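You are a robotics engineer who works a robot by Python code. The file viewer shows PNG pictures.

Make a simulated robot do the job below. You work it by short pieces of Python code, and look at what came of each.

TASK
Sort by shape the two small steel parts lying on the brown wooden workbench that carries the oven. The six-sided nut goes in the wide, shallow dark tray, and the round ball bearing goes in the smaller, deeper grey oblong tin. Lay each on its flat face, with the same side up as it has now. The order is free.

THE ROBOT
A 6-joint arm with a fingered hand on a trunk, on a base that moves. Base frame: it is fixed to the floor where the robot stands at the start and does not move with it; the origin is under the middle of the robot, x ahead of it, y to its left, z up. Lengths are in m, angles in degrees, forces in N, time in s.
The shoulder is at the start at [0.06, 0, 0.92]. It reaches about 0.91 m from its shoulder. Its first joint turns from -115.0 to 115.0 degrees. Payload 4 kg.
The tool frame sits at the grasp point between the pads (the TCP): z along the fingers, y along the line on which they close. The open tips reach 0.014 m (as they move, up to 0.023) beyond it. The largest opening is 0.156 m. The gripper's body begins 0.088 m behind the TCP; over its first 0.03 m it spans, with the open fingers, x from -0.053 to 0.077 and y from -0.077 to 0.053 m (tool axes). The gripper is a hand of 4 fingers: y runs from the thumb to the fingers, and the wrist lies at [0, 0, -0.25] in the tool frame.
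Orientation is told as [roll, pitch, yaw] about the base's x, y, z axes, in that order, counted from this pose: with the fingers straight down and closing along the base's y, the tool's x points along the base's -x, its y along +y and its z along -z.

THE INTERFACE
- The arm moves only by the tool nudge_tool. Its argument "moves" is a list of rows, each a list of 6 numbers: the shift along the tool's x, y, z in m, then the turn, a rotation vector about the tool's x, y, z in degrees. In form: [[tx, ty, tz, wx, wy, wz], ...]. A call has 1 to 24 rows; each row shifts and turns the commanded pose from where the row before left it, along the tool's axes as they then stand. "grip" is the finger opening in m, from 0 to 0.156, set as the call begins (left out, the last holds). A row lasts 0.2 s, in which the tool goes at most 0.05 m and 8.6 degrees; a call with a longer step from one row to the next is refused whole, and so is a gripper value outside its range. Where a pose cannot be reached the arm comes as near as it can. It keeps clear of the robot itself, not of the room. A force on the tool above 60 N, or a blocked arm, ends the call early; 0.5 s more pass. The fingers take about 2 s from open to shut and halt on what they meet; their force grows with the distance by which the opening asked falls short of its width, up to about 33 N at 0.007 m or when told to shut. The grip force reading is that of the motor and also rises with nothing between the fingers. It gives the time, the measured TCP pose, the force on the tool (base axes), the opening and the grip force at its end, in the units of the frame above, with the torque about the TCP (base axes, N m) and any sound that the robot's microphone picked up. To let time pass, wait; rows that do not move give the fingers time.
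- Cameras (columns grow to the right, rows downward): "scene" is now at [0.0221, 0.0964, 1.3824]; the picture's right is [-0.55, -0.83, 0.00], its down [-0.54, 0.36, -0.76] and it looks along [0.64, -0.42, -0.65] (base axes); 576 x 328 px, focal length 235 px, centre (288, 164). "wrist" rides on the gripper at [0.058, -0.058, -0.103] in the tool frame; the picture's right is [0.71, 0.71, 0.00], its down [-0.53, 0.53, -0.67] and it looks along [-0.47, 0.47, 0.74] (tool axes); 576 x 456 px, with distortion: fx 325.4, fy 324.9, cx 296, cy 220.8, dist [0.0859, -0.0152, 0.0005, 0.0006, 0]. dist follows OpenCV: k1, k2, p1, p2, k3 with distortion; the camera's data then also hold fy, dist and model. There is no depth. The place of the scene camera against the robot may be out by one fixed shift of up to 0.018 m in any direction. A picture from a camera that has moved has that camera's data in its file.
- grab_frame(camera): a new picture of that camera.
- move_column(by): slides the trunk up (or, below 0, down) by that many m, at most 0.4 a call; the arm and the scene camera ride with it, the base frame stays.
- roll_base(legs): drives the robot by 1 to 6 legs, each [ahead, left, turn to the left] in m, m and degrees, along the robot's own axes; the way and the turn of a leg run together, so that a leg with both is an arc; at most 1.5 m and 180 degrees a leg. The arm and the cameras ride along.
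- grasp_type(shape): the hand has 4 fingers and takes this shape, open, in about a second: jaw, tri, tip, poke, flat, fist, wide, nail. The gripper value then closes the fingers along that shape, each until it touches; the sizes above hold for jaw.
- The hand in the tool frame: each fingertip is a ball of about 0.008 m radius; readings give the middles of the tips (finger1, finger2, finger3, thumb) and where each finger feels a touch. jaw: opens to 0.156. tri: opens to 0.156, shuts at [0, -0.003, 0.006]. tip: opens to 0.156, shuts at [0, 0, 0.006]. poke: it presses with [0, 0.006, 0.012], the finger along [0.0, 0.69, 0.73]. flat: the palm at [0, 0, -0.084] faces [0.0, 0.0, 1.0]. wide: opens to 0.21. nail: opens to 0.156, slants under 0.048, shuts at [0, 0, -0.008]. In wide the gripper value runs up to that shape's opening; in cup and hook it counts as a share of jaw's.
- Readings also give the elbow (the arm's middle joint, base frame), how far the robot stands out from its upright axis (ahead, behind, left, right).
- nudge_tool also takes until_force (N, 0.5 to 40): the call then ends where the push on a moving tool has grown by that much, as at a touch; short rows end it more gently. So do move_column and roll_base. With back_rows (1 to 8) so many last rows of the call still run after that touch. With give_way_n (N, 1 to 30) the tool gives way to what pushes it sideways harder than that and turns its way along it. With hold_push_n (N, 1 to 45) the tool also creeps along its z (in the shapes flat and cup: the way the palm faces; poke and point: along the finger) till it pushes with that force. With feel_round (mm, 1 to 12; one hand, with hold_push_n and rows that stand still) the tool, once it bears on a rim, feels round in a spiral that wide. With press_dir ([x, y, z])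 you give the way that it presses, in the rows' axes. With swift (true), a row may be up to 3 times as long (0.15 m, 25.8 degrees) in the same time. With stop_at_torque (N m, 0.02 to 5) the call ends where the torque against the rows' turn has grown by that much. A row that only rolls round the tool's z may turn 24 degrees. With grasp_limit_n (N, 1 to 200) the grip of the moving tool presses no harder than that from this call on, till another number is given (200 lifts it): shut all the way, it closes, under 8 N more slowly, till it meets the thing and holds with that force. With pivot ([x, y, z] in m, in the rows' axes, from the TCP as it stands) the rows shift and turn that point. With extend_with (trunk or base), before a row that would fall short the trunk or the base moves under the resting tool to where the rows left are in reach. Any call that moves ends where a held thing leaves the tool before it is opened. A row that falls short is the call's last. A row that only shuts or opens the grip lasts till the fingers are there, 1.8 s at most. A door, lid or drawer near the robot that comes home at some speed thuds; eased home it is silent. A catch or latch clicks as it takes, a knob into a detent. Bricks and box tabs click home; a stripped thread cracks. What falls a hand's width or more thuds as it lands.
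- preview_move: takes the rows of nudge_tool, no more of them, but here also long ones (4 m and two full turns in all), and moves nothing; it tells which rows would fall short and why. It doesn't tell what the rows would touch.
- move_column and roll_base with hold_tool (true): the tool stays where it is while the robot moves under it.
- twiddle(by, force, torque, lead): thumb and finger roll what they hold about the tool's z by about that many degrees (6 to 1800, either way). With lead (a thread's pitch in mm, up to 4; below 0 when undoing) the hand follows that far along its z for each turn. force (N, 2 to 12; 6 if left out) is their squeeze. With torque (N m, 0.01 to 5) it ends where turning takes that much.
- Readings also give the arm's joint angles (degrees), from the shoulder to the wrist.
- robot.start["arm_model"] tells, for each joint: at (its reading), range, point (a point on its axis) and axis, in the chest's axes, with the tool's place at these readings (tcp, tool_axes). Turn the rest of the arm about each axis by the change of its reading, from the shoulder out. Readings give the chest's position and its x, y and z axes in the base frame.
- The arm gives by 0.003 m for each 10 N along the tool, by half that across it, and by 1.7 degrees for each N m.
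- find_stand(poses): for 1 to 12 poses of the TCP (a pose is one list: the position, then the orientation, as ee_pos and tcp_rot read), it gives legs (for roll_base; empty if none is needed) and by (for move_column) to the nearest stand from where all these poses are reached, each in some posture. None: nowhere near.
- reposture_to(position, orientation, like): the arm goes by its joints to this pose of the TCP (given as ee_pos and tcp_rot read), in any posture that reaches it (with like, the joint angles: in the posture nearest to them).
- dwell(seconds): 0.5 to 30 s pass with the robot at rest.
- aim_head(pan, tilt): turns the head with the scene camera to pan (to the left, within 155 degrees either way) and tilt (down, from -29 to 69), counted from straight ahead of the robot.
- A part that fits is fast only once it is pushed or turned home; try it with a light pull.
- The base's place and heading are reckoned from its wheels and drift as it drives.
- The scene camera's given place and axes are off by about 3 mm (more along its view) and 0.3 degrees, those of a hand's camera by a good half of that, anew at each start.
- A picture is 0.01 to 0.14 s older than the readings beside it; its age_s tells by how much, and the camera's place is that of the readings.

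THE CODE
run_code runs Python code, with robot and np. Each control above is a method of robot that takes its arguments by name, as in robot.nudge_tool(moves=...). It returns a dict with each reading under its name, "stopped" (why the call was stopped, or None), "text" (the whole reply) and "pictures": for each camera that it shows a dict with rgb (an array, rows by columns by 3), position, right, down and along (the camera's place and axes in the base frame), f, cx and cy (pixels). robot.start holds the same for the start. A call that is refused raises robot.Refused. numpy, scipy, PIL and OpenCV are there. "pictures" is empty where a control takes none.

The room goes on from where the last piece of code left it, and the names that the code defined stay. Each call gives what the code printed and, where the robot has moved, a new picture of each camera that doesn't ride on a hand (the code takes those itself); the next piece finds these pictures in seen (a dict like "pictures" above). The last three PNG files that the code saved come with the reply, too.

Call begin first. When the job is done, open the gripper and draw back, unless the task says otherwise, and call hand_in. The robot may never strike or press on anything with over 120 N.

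Request:
begin()

```text
The code runs in /workdir/runs/start0.
t: 0.0
ee_pos: [0.3299, -0.2174, 1.1476]
tcp_rot: [0.0, 0.0, -0.1]
force: [0.7, 0.1, 0.7]
torque: [0.02, 0.02, 0.0]
opening: 0.1558
finger_force: 0.1
shape: jaw
fingertips: [[0.0858, 0.0005, 0.0062], [-0.0007, 0.0857, 0.0053], [-0.0861, -0.0011, 0.0059], [-0.0003, -0.0856, 0.0061]]
joint angles: [38.9, 0.4, 0.0, 66.9, 0.0, 112.7, -128.9]
elbow: [0.0884, -0.0215, 1.229]
trunk travel left (down, up): [-0.475, 0.515]
robot x, y, heading: [0.002, -0.0017, 0.1]
stands out: [0.425, 0.32, 0.372, 0.371]
chest position: [-0.0008, 0.0009, 0.9198]
chest axes: [[1.0, 0.0, 0.0], [0.0, 1.0, 0.0], [0.0, 0.0, 1.0]]
head pan, tilt: [-33.6, 40.2]
at 0 s; pictures: scene
```

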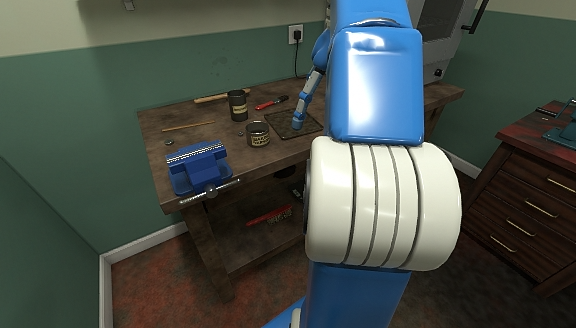

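```python
from PIL import Image
import json
print({k:v for k,v in robot.start.items() if k not in('pictures','text')})
def save(p,name,s=1):
    im=Image.fromarray(np.asarray(p['rgb']).astype(np.uint8))
    if s!=1: im=im.resize((int(im.width*s),int(im.height*s)),Image.LANCZOS)
    im.save(name)
r=robot.grab_frame(camera='wrist')
p=r['pictures']['wrist']
print({k:v for k,v in p.items() if k!='rgb'})
save(p,'w.png',2)
r=robot.grab_frame(camera='scene')
p=r['pictures']['scene']
print({k:v for k,v in p.items() if k!='rgb'})
save(p,'s.png',3)
```

```text
{'stopped': None, 't': 0.0, 'ee_pos': [0.3299, -0.2174, 1.1476], 'tcp_rot': [0.0, 0.0, -0.1], 'force': [0.7, 0.1, 0.7], 'torque': [0.02, 0.02, 0.0], 'opening': 0.1558, 'finger_force': 0.1, 'shape': 'jaw', 'fingertips': [[0.0858, 0.0005, 0.0062], [-0.0007, 0.0857, 0.0053], [-0.0861, -0.0011, 0.0059], [-0.0003, -0.0856, 0.0061]], 'joint angles': [38.9, 0.4, 0.0, 66.9, 0.0, 112.7, -128.9], 'elbow': [0.0884, -0.0215, 1.229], 'trunk travel left (down, up)': [-0.475, 0.515], 'robot x, y, heading': [0.002, -0.0017, 0.1], 'stands out': [0.425, 0.32, 0.372, 0.371], 'chest position': [-0.0008, 0.0009, 0.9198], 'chest axes': [[1.0, 0.0, 0.0], [0.0, 1.0, 0.0], [0.0, 0.0, 1.0]], 'head pan, tilt': [-33.6, 40.2], 'arm_model': {'at': [38.86, 0.39, 0.0, 66.88, 0.0, 112.72, -128.86], 'range': [[-112.0, 112.0], [-18.0, 155.0], [0.0, 0.0], [2.0, 147.0], [-164.0, 164.0], [-115.0, 115.0], [-172.0, 172.0]], 'point': [[0.06, 0.0, -0.1], [0.06, 0.0, 0.0], [0.0605, -0.0004, 0.0931], [0.0901, -0.0242, 0.3099], [0.1595, -0.0802, 0.3869], [0.3304, -0.2178, 0.4787], [0.3304, -0.2178, 0.4087]], 'axis': [[0.0, 0.0, -1.0], [0.6274, 0.7787, 0.0], [0.0, 0.0, 0.0], [0.6274, 0.7787, 0.0], [0.7183, -0.5787, 0.3863], [0.6274, 0.7787, 0.0], [0.0, -0.0001, -1.0]],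 'slides': [False, False, False, False, False, False, False], 'tcp': [0.3304, -0.2178, 0.2284], 'tool_axes': [[-1.0, 0.0, 0.0], [0.0, 1.0, -0.0001], [0.0, -0.0001, -1.0]]}}
{'position': array([ 0.273 , -0.2755,  1.2516]), 'right': array([-0.7063,  0.7079, -0.0008]), 'down': array([0.5264, 0.5261, 0.668 ]), 'along': array([ 0.4733,  0.4714, -0.7442]), 'f': 325.4, 'cx': 296.0, 'cy': 220.8, 'fy': 324.9, 'dist': array([ 0.0859, -0.0152,  0.0005,  0.0006,  0.    ]), 'model': 'radial', 'age_s': 0.021}
{'position': array([0.0221, 0.0964, 1.3824]), 'right': array([-0.5537, -0.8327,  0.    ]), 'down': array([-0.5379,  0.3577, -0.7633]), 'along': array([ 0.6357, -0.4226, -0.646 ]), 'f': 234.9, 'cx': 288.0, 'cy': 164.0, 'age_s': 0.021}
at 0 s; pictures: w.png, s.png
```

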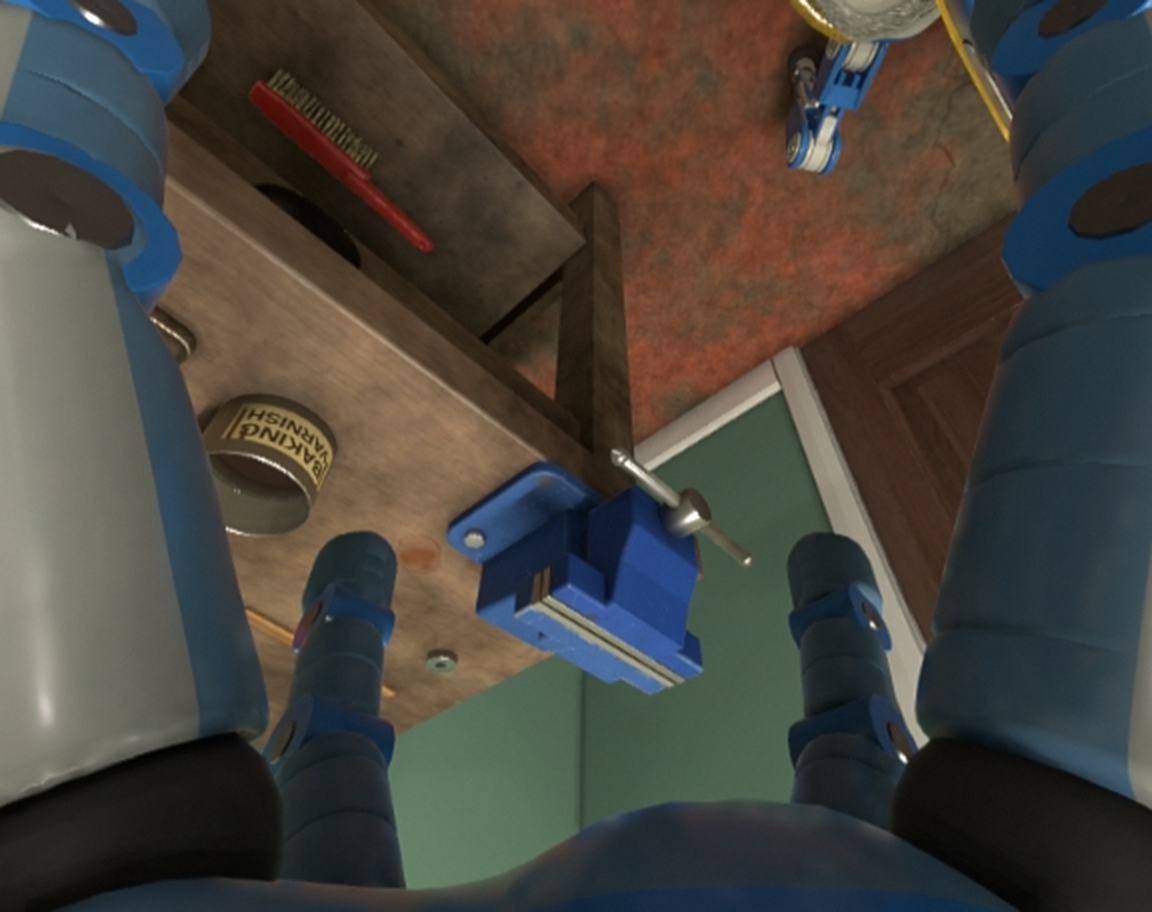

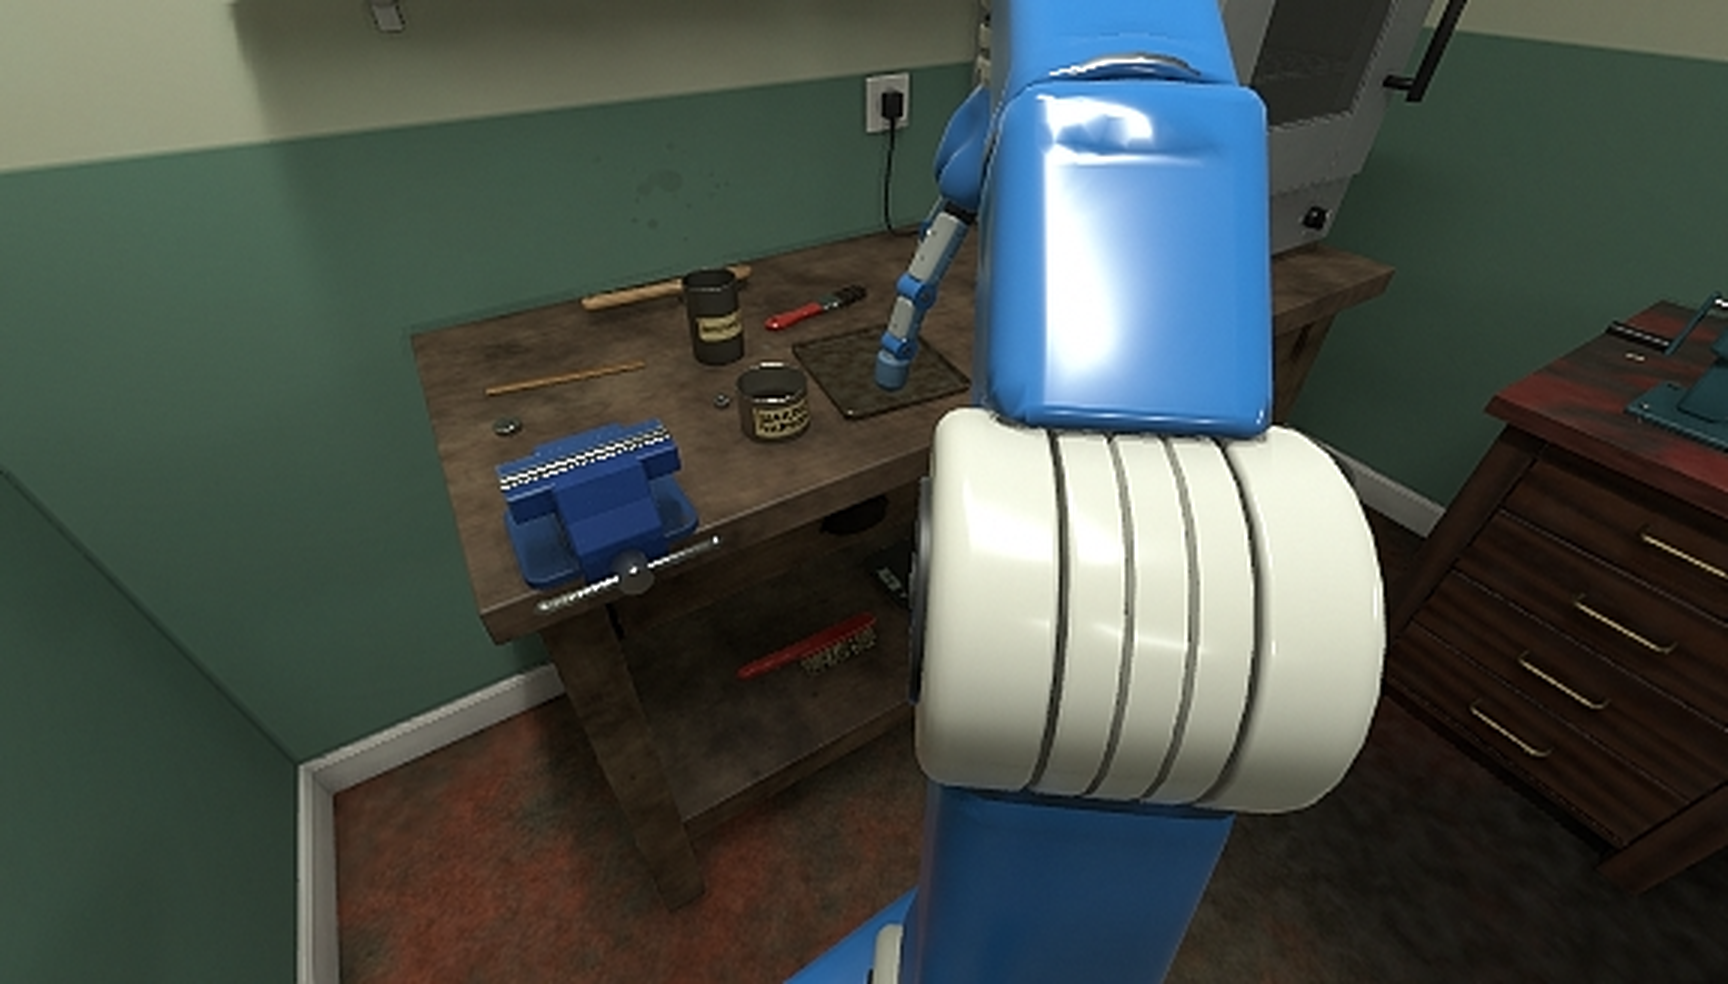

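```python
import cv2
from scipy.spatial.transform import Rotation as Rot
W0=robot.grab_frame(camera='wrist')['pictures']['wrist']; S0=robot.grab_frame(camera='scene')['pictures']['scene']
def ray(p,u,v):
    if 'dist' in p:
        K=np.array([[p['f'],0,p['cx']],[0,p['fy'],p['cy']],[0,0,1]])
        x,y=cv2.undistortPoints(np.array([[[u,v]]],float),K,np.array(p['dist']))[0,0]
    else:
        x,y=(u-p['cx'])/p['f'],(v-p['cy'])/p['f']
    d=np.array(p['right'])*x+np.array(p['down'])*y+np.array(p['along'])
    return np.array(p['position']),d/np.linalg.norm(d)
def onz(p,u,v,z):
    o,d=ray(p,u,v); return o+d*(z-o[2])/d[2]
def tri(obs):
    A=np.zeros((3,3));b=np.zeros(3)
    rs=[ray(*o) for o in obs]
    for o,d in rs:
        M=np.eye(3)-np.outer(d,d);A+=M;b+=M@o
    X=np.linalg.solve(A,b)
    return X,[float(np.linalg.norm(np.cross(X-o,d))) for o,d in rs]
def proj(p,X):
    d=np.array(X)-np.array(p['position'])
    c=np.array([d@p['right'],d@p['down'],d@p['along']])
    if 'dist' in p:
        K=np.array([[p['f'],0,p['cx']],[0,p['fy'],p['cy']],[0,0,1]])
        return cv2.projectPoints(c[None],np.zeros(3),np.zeros(3),K,np.array(p['dist']))[0][0,0]
    return np.array([p['cx']+p['f']*c[0]/c[2],p['cy']+p['f']*c[1]/c[2]])
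X,e=tri([(W0,220.5,330.5),(S0,169,142.3)]);print(X,e)
z=X[2]-0.005
for n,(u,v) in dict(partB=(240,133),c1=(137,112),c2=(161,204),c3=(464,89),tray1=(264,115),tray2=(283,139),tray3=(323,128),can1=(258,143),can2=(239,117),vise=(197,170)).items(): print(n,onz(S0,u,v,z))
```

```text
[0.84769011 0.06719988 0.88614924] [0.003752266339756663, 0.0037522663397567997]
partB [ 0.77575199 -0.17906146  0.88114924]
c1 [1.1892094  0.13159846 0.88114924]
c2 [0.56694389 0.15357706 0.88114924]
c3 [ 0.51125326 -1.34984103  0.88114924]
tray1 [ 0.85049957 -0.32799336  0.88114924]
tray2 [ 0.6475802  -0.29673183  0.88114924]
tray3 [ 0.62437097 -0.47351935  0.88114924]
can1 [ 0.6766877  -0.20571619  0.88114924]
can2 [ 0.89481363 -0.22925139  0.88114924]
vise [0.65212235 0.02795218 0.88114924]
at 0 s; pictures: none, as the robot has not moved
```

```python
ims=[]
for pan,tilt in [(20,40),(80,40),(-90,40),(-150,45)]:
    robot.aim_head(pan=pan,tilt=tilt)
    p=robot.grab_frame(camera='scene')['pictures']['scene']; ims.append(p['rgb'])
    print(p['position'])
Image.fromarray(np.vstack([np.hstack(ims[:2]),np.hstack(ims[2:])]).astype(np.uint8)).resize((1728,984),Image.LANCZOS).save('look.png')
robot.aim_head(pan=-20,tilt=40)
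```

```text
[0.0328 0.1848 1.3827]
[-0.0427  0.2481  1.3827]
[-0.06    0.0522  1.3827]
[-0.1414  0.1039  1.3744]
at 11 s; pictures: scene, look.png
```

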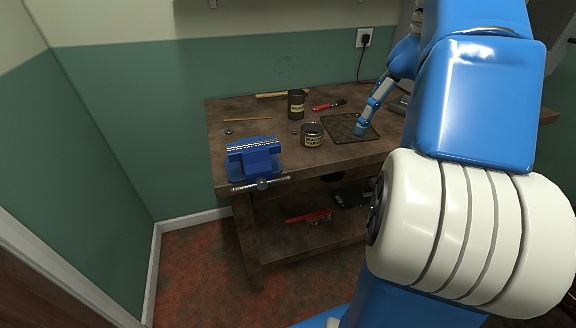

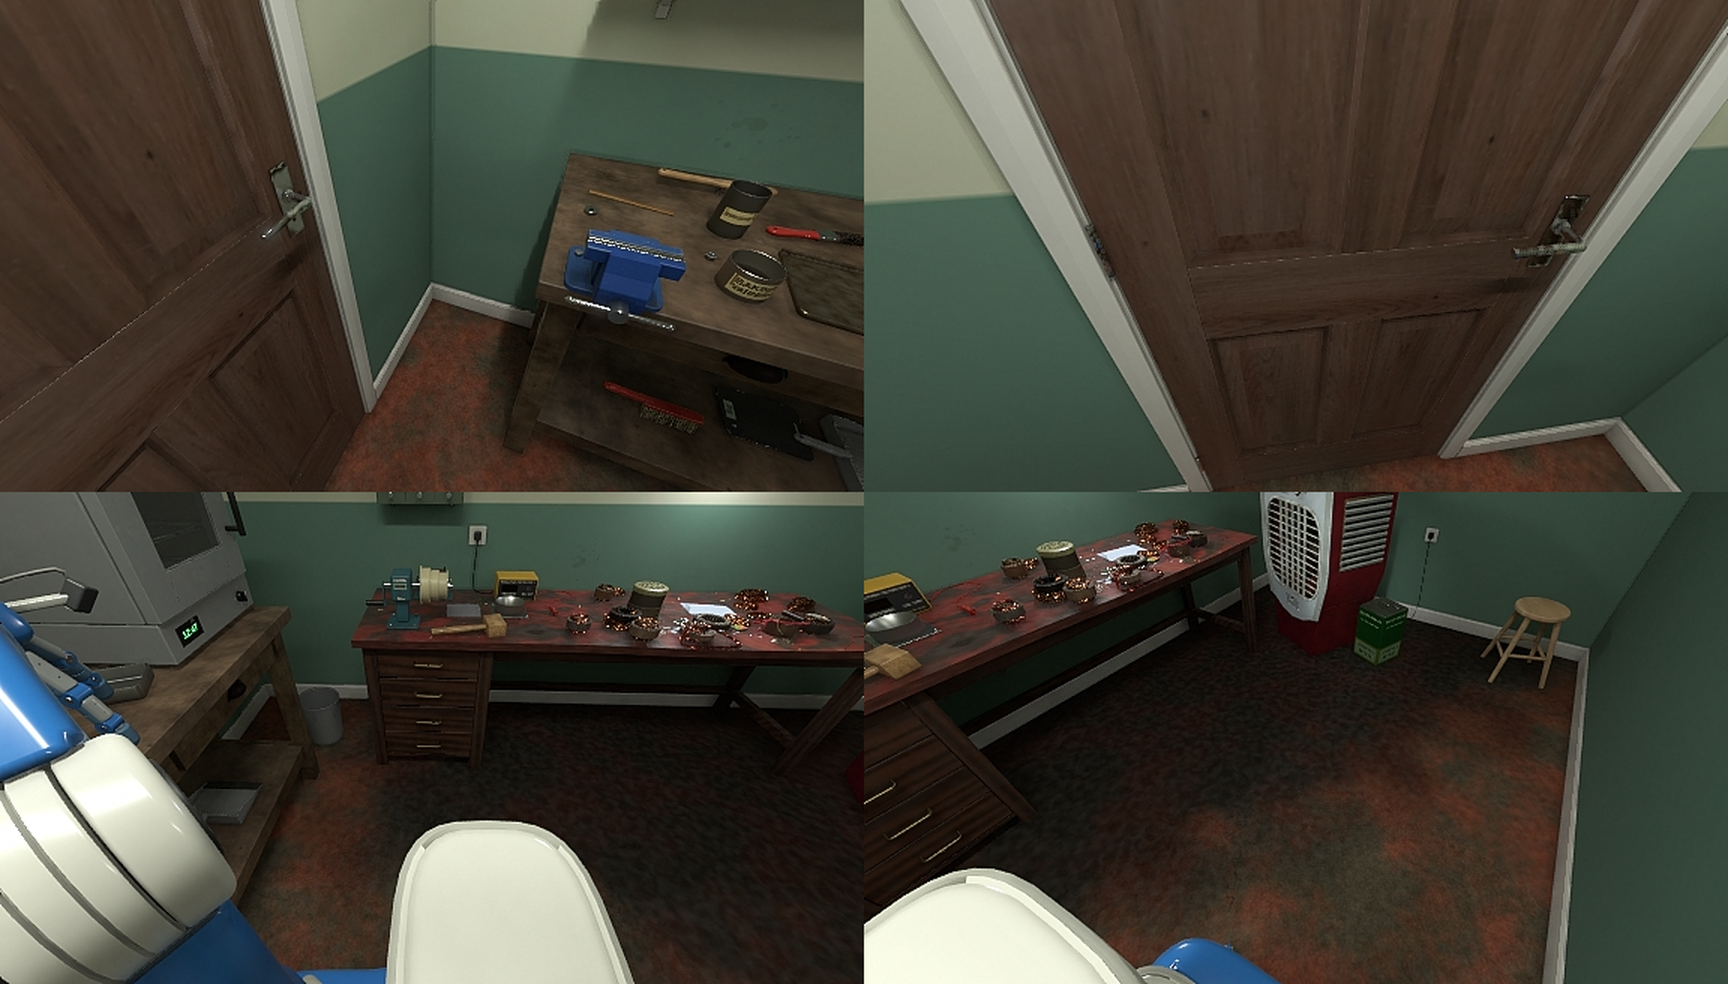

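```python
R0=np.diag([-1.,1,-1])
def Rof(rpy): return Rot.from_euler('xyz',rpy,degrees=True).as_matrix()@R0
def rpyof(R): return Rot.from_matrix(R@R0.T).as_euler('xyz',degrees=True)
def state(): 
    return robot.grab_frame(camera='wrist')
def brief(r):
    print({k:r.get(k) for k in('stopped','t','ee_pos','tcp_rot','force','opening','finger_force','joint angles','robot x, y, heading','chest position','stands out')})
    for k in r:
        if 'sound' in k or 'touch' in k: print(k,r[k])
r=robot.move_column(by=0.25);brief(r)
r=robot.grab_frame(camera='scene');print(r['text'])
def rows_to(p0,Ra,p1,Rb,step=0.04,ang=7):
    p0=np.array(p0,float);p1=np.array(p1,float)
    rv=Rot.from_matrix(Ra.T@Rb).as_rotvec()
    n=int(max(1,np.ceil(np.linalg.norm(p1-p0)/step),np.ceil(np.degrees(np.linalg.norm(rv))/ang)))
    rows=[];R=Ra.copy()
    for i in range(n):
        rows.append(list(R.T@((p1-p0)/n))+list(np.degrees(rv/n)))
        R=R@Rot.from_rotvec(rv/n).as_matrix()
    return [[float(x) for x in row] for row in rows]
rows=rows_to(r['ee_pos'],Rof(r['tcp_rot']),[0.40,0.1,1.25],Rof([0,0,0]))
print(robot.preview_move(moves=rows)['text'])
```

```text
{'stopped': None, 't': 14.2, 'ee_pos': [0.3304, -0.2181, 1.398], 'tcp_rot': [0.0, 0.0, -0.1], 'force': [0.1, 0.9, 1.0], 'opening': 0.1558, 'finger_force': 0.0, 'joint angles': [38.9, 0.4, 0.0, 67.0, 0.0, 112.7, -128.9], 'robot x, y, heading': [0.002, -0.0017, 0.1], 'chest position': [-0.0002, -0.0004, 1.1709], 'stands out': [0.425, 0.32, 0.372, 0.371]}
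taken
Traceback (most recent call last):
  File "code4", line 22, in <module>
    rows=rows_to(r['ee_pos'],Rof(r['tcp_rot']),[0.40,0.1,1.25],Rof([0,0,0]))
                 ~^^^^^^^^^^
KeyError: 'ee_pos'
at 14 s; pictures: scene
```

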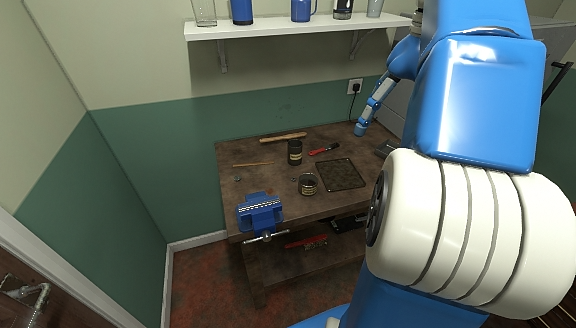

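```python
S1=seen['scene']
def onx(p,u,v,x):
    o,d=ray(p,u,v); return o+d*(x-o[0])/d[0]
print('bench back', onz(S1,215,142,0.881),onz(S1,227,236,0.881))
for x in (1.2,1.1,1.0,0.95): print(x,onx(S1,185,22,x),onx(S1,184,37,x))
cur=robot.dwell(seconds=0.5);print(cur['text'])
def nudge(**kw):
    global cur
    r=robot.nudge_tool(**kw);cur=r;return r
def goto(p,rpy=None,step=0.04,ang=7,R=None,**kw):
    Ra=Rof(cur['tcp_rot'])
    Rb=R if R is not None else (Ra if rpy is None else Rof(rpy))
    rows=rows_to(cur['ee_pos'],Ra,p,Rb,step,ang)
    for i in range(0,len(rows),24):
        r=nudge(moves=rows[i:i+24],**kw)
        if r['stopped']: break
    return r
def prev(p,rpy):
    rows=rows_to(cur['ee_pos'],Rof(cur['tcp_rot']),p,Rof(rpy),0.1,15)
    return robot.preview_move(moves=rows)['text']
print(prev([0.58,-0.35,1.2],[0,0,0]))
print(prev([0.58,-0.1,1.2],[0,0,0]))
for P in ([0.85,0.067,0.885],[0.775,-0.18,0.885],[0.73,-0.39,0.885]):
    print(robot.find_stand(poses=[P+[0,0,0],[P[0],P[1],1.05,0,0,0]])['text'])
```

```text
bench back [1.19356019 0.12836105 0.881     ] [0.56643162 0.15893809 0.881     ]
1.2 [1.2        0.13198358 1.46230811] [1.2        0.15007818 1.40937988]
1.1 [1.1        0.13069986 1.47692359] [1.1        0.1472442  1.42852999]
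1.0 [1.         0.12941614 1.49153907] [1.         0.14441022 1.4476801 ]
0.95 [0.95       0.12877428 1.49884681] [0.95       0.14299323 1.45725516]
t: 14.7
ee_pos: [0.3304, -0.2181, 1.398]
tcp_rot: [0.0, 0.0, -0.1]
force: [-0.2, -0.3, 0.1]
mean force: [0.33, 0.41, -0.26]
torque: [0.0, 0.01, 0.01]
opening: 0.1558
finger_force: 0.0
shape: jaw
fingertips: [[0.0858, 0.0005, 0.0062], [-0.0007, 0.0857, 0.0053], [-0.0861, -0.0011, 0.0059], [-0.0003, -0.0856, 0.0061]]
joint angles: [38.9, 0.4, 0.0, 66.9, 0.0, 112.7, -128.9]
elbow: [0.0913, -0.0252, 1.4798]
trunk travel left (down, up): [-0.725, 0.265]
robot x, y, heading: [0.002, -0.0017, 0.1]
stands out: [0.425, 0.32, 0.372, 0.371]
chest position: [-0.0002, -0.0004, 1.1709]
chest axes: [[1.0, 0.0, 0.0], [0.0, 1.0, 0.0], [0.0, 0.0, 1.0]]
head pan, tilt: [-20.1, 40.0]
would fall short: row 4 (row 4: the arm is stretched; short by 0.046 m and 0.0 degrees; the last pose is in reach with the trunk moved by 0.1 m; with extend_with the robot looks for a place from which the rows are in reach)
fingertips at the last pose, as now bent (base frame): [[0.494, -0.349, 1.194], [0.58, -0.263, 1.194], [0.666, -0.349, 1.194], [0.58, -0.435, 1.194]]
every row is in reach
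fingertips at the last pose, as now bent (base frame): [[0.494, -0.099, 1.194], [0.58, -0.013, 1.194], [0.666, -0.099, 1.194], [0.58, -0.185, 1.194]]
legs: [[0.3, 0.15, 0.0], [0.0, 0.0, -15.0]]
by: 0.0
legs: [[0.225, -0.075, 0.0]]
by: 0.0
legs: [[0.225, -0.15, 0.0]]
by: 0.0
at 15 s; pictures: scene
```

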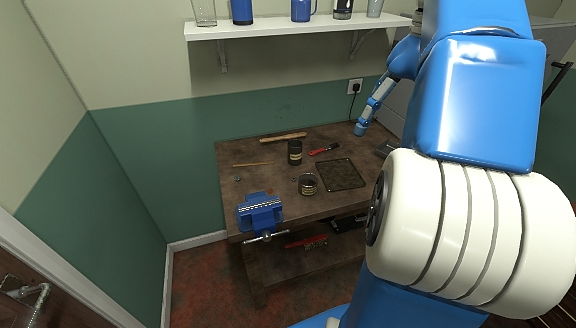

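```python
r=goto([0.52,-0.12,1.2],[0,0,-45]);brief(r)
def wr(name=None,s=2):
    p=robot.grab_frame(camera='wrist')['pictures']['wrist']
    if name: save(p,name,s)
    return p
def sc(name=None,s=3):
    p=robot.grab_frame(camera='scene')['pictures']['scene']
    if name: save(p,name,s)
    return p
W1=wr('w.png')
r=goto([0.50,-0.28,1.2],[0,0,-75]);brief(r)
W2=wr('w2.png')
```

```text
{'stopped': None, 't': 16.8, 'ee_pos': [0.5193, -0.1185, 1.2014], 'tcp_rot': [0.0, 0.2, -45.0], 'force': [-0.1, -0.4, -0.4], 'opening': 0.1558, 'finger_force': 0.1, 'joint angles': [14.5, 16.8, 0.0, 80.1, 0.1, 83.3, -59.5], 'robot x, y, heading': [0.002, -0.0017, 0.1], 'chest position': [-0.0002, -0.0004, 1.1703], 'stands out': [0.592, 0.32, 0.372, 0.372]}
{'stopped': None, 't': 18.3, 'ee_pos': [0.5005, -0.2812, 1.1987], 'tcp_rot': [0.0, -0.2, -74.7], 'force': [0.4, -0.5, 0.1], 'opening': 0.1558, 'finger_force': 0.0, 'joint angles': [32.5, 26.6, 0.0, 66.4, -0.1, 86.9, -47.7], 'robot x, y, heading': [0.002, -0.0017, 0.1], 'chest position': [-0.0002, 0.0001, 1.1703], 'stands out': [0.594, 0.32, 0.372, 0.375]}
at 18 s; pictures: scene, w.png, w2.png
```

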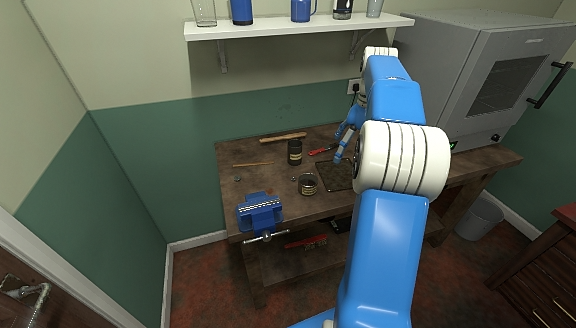

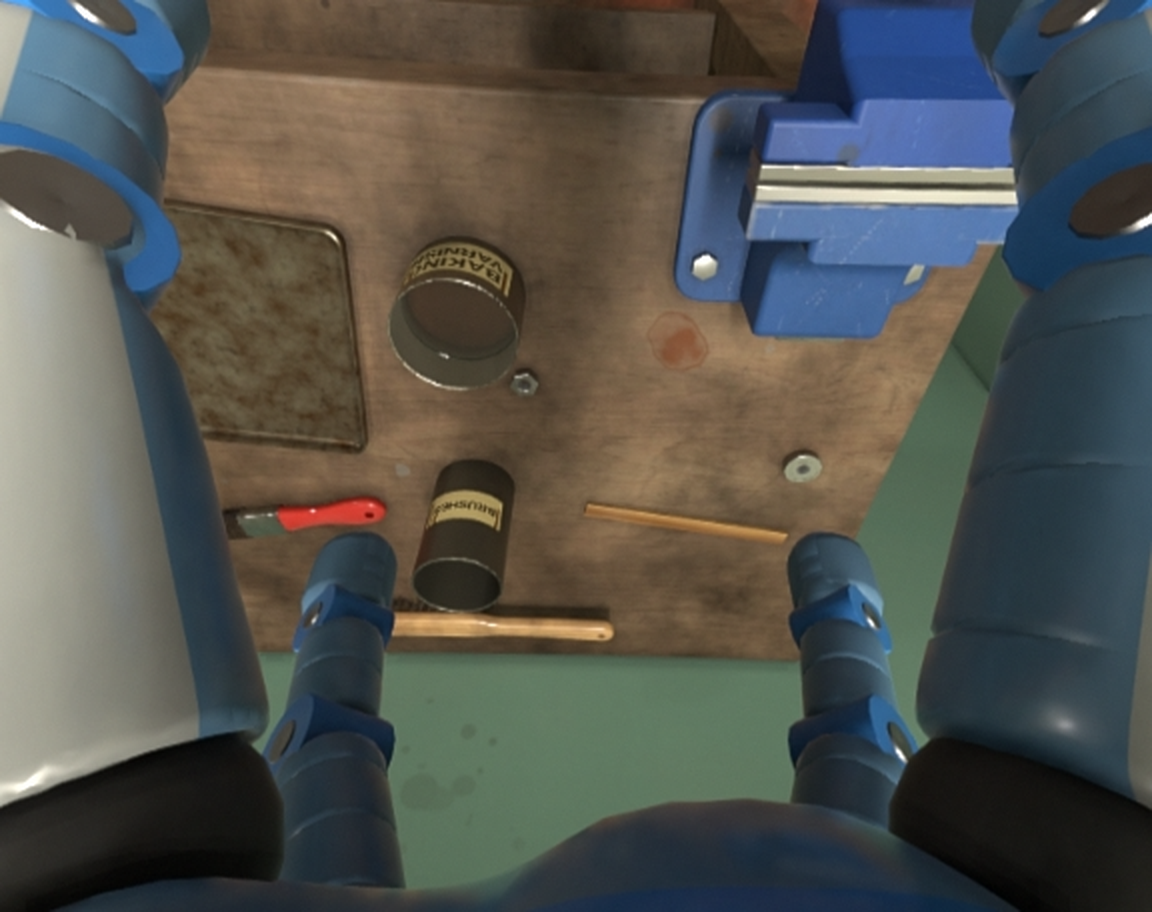

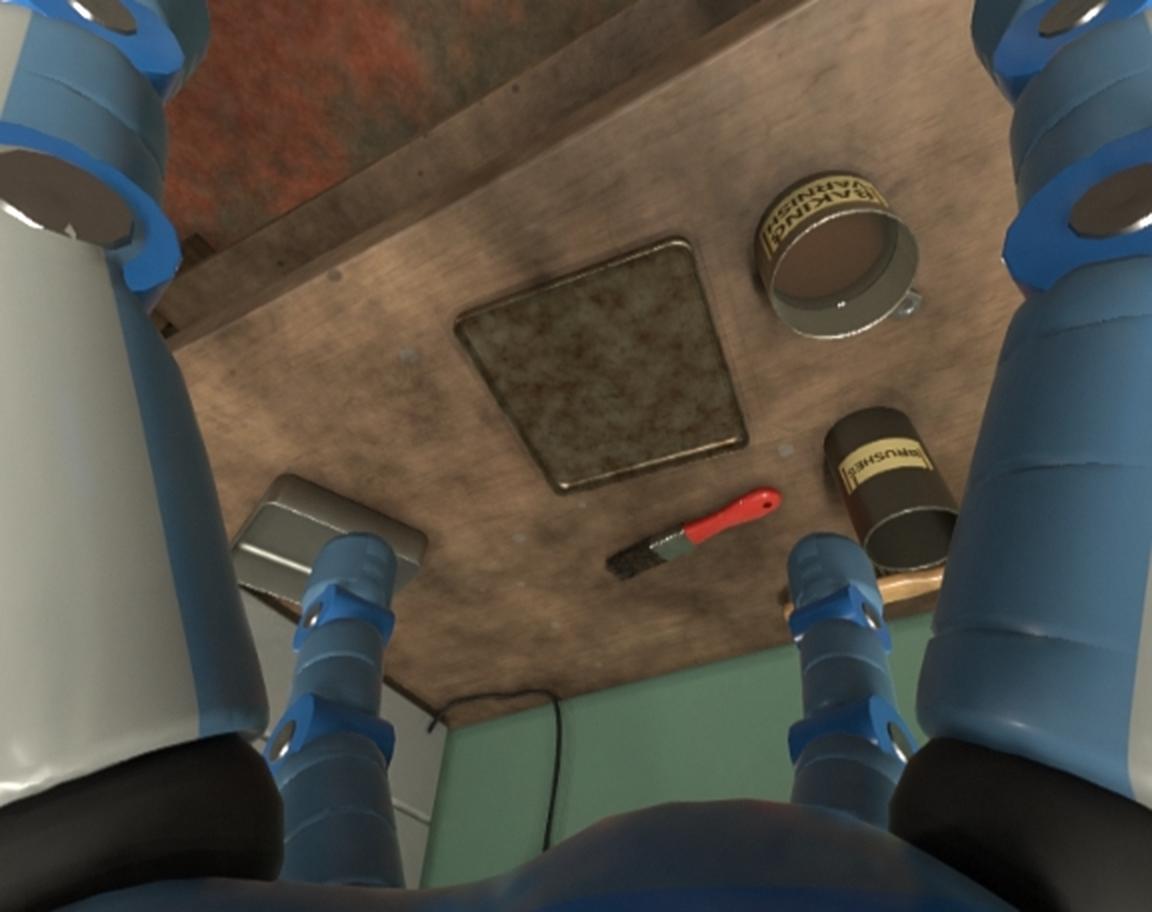

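```python
def h(u,v,s=2): return ((u+0.5)/s-0.5,(v+0.5)/s-0.5)
print('bearing',tri([(W0,*h(441,660)),(W1,*h(802,466))]))
print('nut',tri([(W2,*h(907,304)),(W1,*h(524,384))]))
print('tray corner near-left',tri([(W2,*h(688,243)),(W1,*h(338,233))]))
print('tray corner far-left',tri([(W2,*h(745,443)),(W1,*h(364,447))]))
print('brush hole',tri([(W2,*h(764,502)),(W1,*h(369,513))]))
print('spot',tri([(W2,*h(786,451)),(W1,*h(402,470))]))
print('vise bolt',tri([(W0,*h(474,540)),(W1,*h(705,266))]))
print('vise jaw corner',tri([(W0,*h(533,604)),(W1,*h(757,199))]))
print('can top',tri([(W2,*h(843,272)),(W1,*h(456,331))]))
print('brush can top',tri([(W2,*h(912,539)),(W1,*h(458,584))]))
Z=0.88
for n,(u,v) in dict(t1=(688,243),t2=(745,443),t3=(560,490),t4=(457,323),tin1=(285,476),tin2=(427,535),edge=(180,350),edge2=(815,0),oven=(445,725),oven2=(260,595)).items(): print(n,onz(W2,*h(u,v),Z))
for n,(u,v) in dict(e1=(200,67),e2=(690,99),l1=(1000,250),l2=(860,535),v1=(755,335),v2=(880,337),st1=(587,510),st2=(787,538)).items(): print(n,onz(W1,*h(u,v),Z))
def crop(p,u,v,r,name=None,s=8):
    im=Image.fromarray(np.asarray(p['rgb']).astype(np.uint8)).crop((int(u-r),int(v-r),int(u+r),int(v+r))).resize((2*r*s,2*r*s),Image.BICUBIC)
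    if name: im.save(name)
    return im
a=crop(W1,262,191,30);b=crop(W1,401,233,30)
Image.fromarray(np.hstack([np.array(a),np.array(b)])).save('c.png')
```

```text
bearing (array([0.84838509, 0.06950948, 0.87876145]), [0.001750329743017668, 0.0017503297430176879])
nut (array([ 0.74161446, -0.17074189,  0.89679727]), [0.0007103160366026228, 0.0007103160366026234])
tray corner near-left (array([ 0.62434857, -0.28210096,  0.89418252]), [0.0019858695985184036, 0.0019858695985184023])
tray corner far-left (array([ 0.82159387, -0.31545292,  0.88268199]), [0.0018658866334676238, 0.0018658866334676527])
brush hole (array([ 0.8973782 , -0.32654945,  0.8883706 ]), [2.365099425317703e-05, 2.3650994253082502e-05])
spot (array([ 0.84909888, -0.28835995,  0.88236213]), [0.0012738056029820365, 0.0012738056029819708])
vise bolt (array([ 0.64233597, -0.04430368,  0.90057757]), [0.0018353463095441985, 0.0018353463095442007])
vise jaw corner (array([ 0.55755803, -0.04425376,  1.00385578]), [0.0018085924750820986, 0.0018085924750821782])
can top (array([ 0.66596625, -0.20572851,  0.94148523]), [0.0007720442532942275, 0.0007720442532942474])
brush can top (array([ 0.87642386, -0.22645036,  0.98568677]), [0.0008317233910023718, 0.0008317233910024488])
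t1 [ 0.63340891 -0.28385713  0.88      ]
t2 [ 0.82667207 -0.31632889  0.88      ]
t3 [ 0.79747202 -0.4879129   0.88      ]
t4 [ 0.60541409 -0.45945359  0.88      ]
tin1 [ 0.65807146 -0.69334164  0.88      ]
tin2 [ 0.78674151 -0.63720577  0.88      ]
edge [ 0.5234842  -0.65568077  0.88      ]
edge2 [ 0.54450432 -0.17243853  0.88      ]
oven [ 1.12198883 -0.87736839  0.88      ]
oven2 [ 0.77540204 -0.85485376  0.88      ]
e1 [ 0.53493466 -0.33623995  0.88      ]
e2 [ 0.5473603  -0.06078851  0.88      ]
l1 [0.64341335 0.15635048 0.88      ]
l2 [0.94013051 0.14600739 0.88      ]
v1 [0.7078751  0.00531242 0.88      ]
v2 [0.71075815 0.09853439 0.88      ]
st1 [ 0.90416969 -0.12273174  0.88      ]
st2 [0.94535124 0.07627045 0.88      ]
at 18 s; pictures: c.png
```

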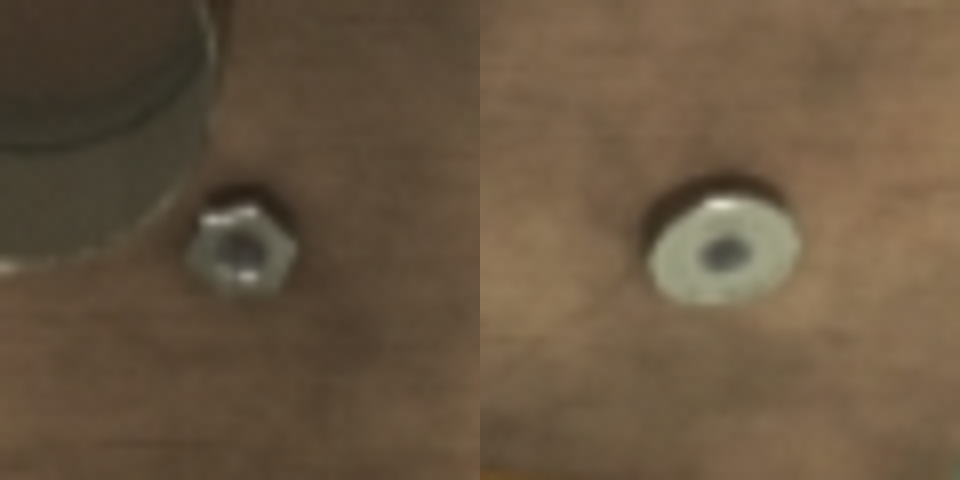

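```python
r=robot.aim_head(pan=0,tilt=69);cur=r
S2=sc('s.png')
print(S2['position'])
```

```text
[0.0024 0.1509 1.5916]
at 20 s; pictures: scene, s.png
```

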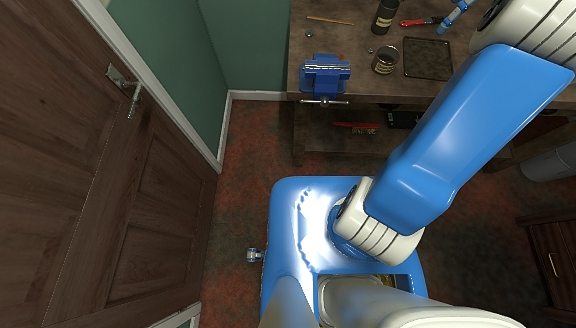

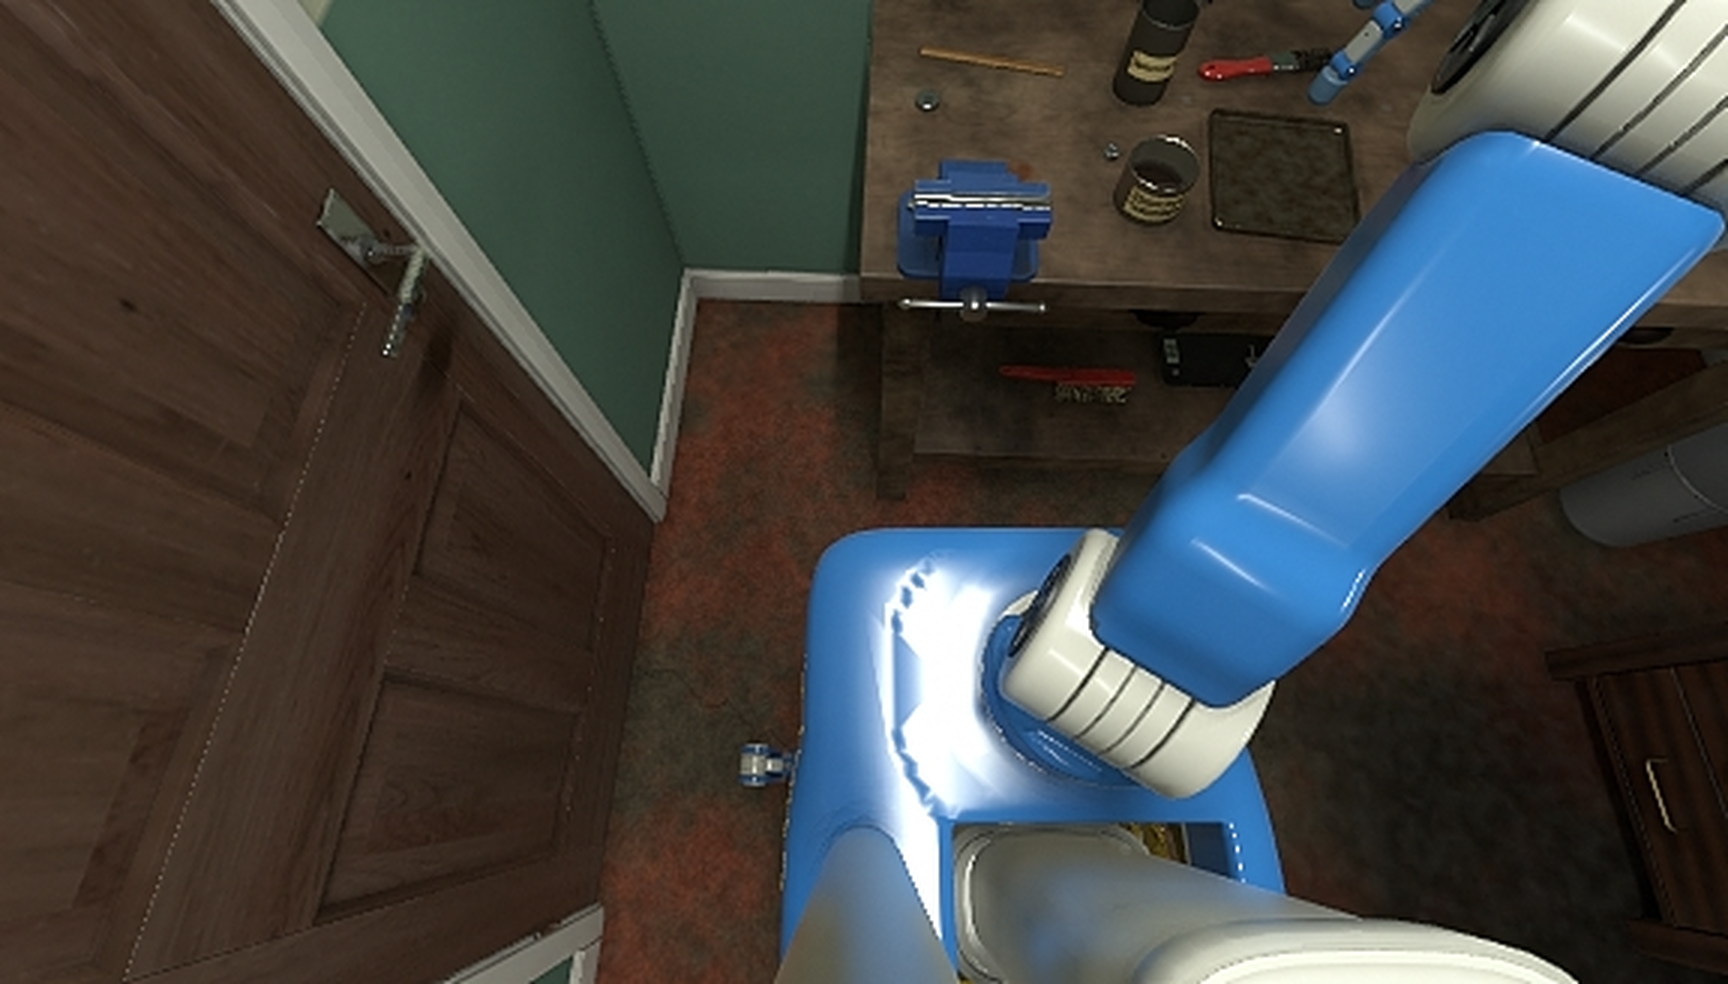

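```python
for n,(u,v,z) in dict(leg=(297,165,0),leg2=(491,172,0),plat=(320,176,1.02),handleL=(301,101,0.93),handleR=(348,102,0.93),knob=(324,106,0.93),shelf=(340,153,0.2),caster=(247,254,0.03)).items(): print(n,onz(S2,u,v,z))
print(tri([(S2,301,101),(W0,*h(748,560))]),tri([(S2,347.5,102),(W0,*h(618,457))]),tri([(S2,324.3,102),(W0,*h(690,511))]))
r=goto([0.35,-0.42,1.22],[0,0,-90]);brief(r)
W3=wr('w.png')
r=goto([0.12,-0.45,1.25],[0,0,-90]);brief(r)
r=robot.aim_head(pan=-35,tilt=42);cur=r
S3=sc('s.png')
```

```text
leg [0.61165085 0.08526927 0.        ]
leg2 [ 0.55691806 -1.30535666  0.        ]
plat [0.19101971 0.06890663 1.02      ]
handleL [0.48667835 0.10678762 0.93      ]
handleR [ 0.4825396  -0.05128782  0.93      ]
knob [0.46663145 0.03036856 0.93      ]
shelf [ 0.61804882 -0.18595048  0.2       ]
caster [0.0087881 0.4054621 0.03     ]
(array([0.48398613, 0.10662999, 0.92852379]), [0.0030495942617660724, 0.003049594261765844]) (array([ 0.47807999, -0.04905863,  0.93084566]), [0.0031240831171571075, 0.003124083117157326]) (array([0.47887411, 0.02855189, 0.92986124]), [0.003101035047407599, 0.0031010350474075664])
{'stopped': None, 't': 22.2, 'ee_pos': [0.3505, -0.4185, 1.2189], 'tcp_rot': [0.1, -0.2, -90.3], 'force': [-0.4, 1.3, 0.3], 'opening': 0.1558, 'finger_force': 0.0, 'joint angles': [55.3, 23.8, 0.0, 67.0, 0.0, 89.0, -55.0], 'robot x, y, heading': [0.002, -0.0017, 0.1], 'chest position': [0.0, 0.0005, 1.1697], 'stands out': [0.446, 0.32, 0.372, 0.514]}
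{'stopped': None, 't': 24.7, 'ee_pos': [0.1164, -0.4529, 1.2499], 'tcp_rot': [-0.1, 0.2, -89.7], 'force': [-0.5, 0.0, 0.1], 'opening': 0.1558, 'finger_force': 0.1, 'joint angles': [82.8, 13.4, 0.0, 76.4, -0.1, 90.5, -83.0], 'robot x, y, heading': [0.002, -0.0017, 0.1], 'chest position': [-0.0009, -0.001, 1.1706], 'stands out': [0.321, 0.32, 0.372, 0.547]}
at 26 s; pictures: scene, w.png, s.png
```

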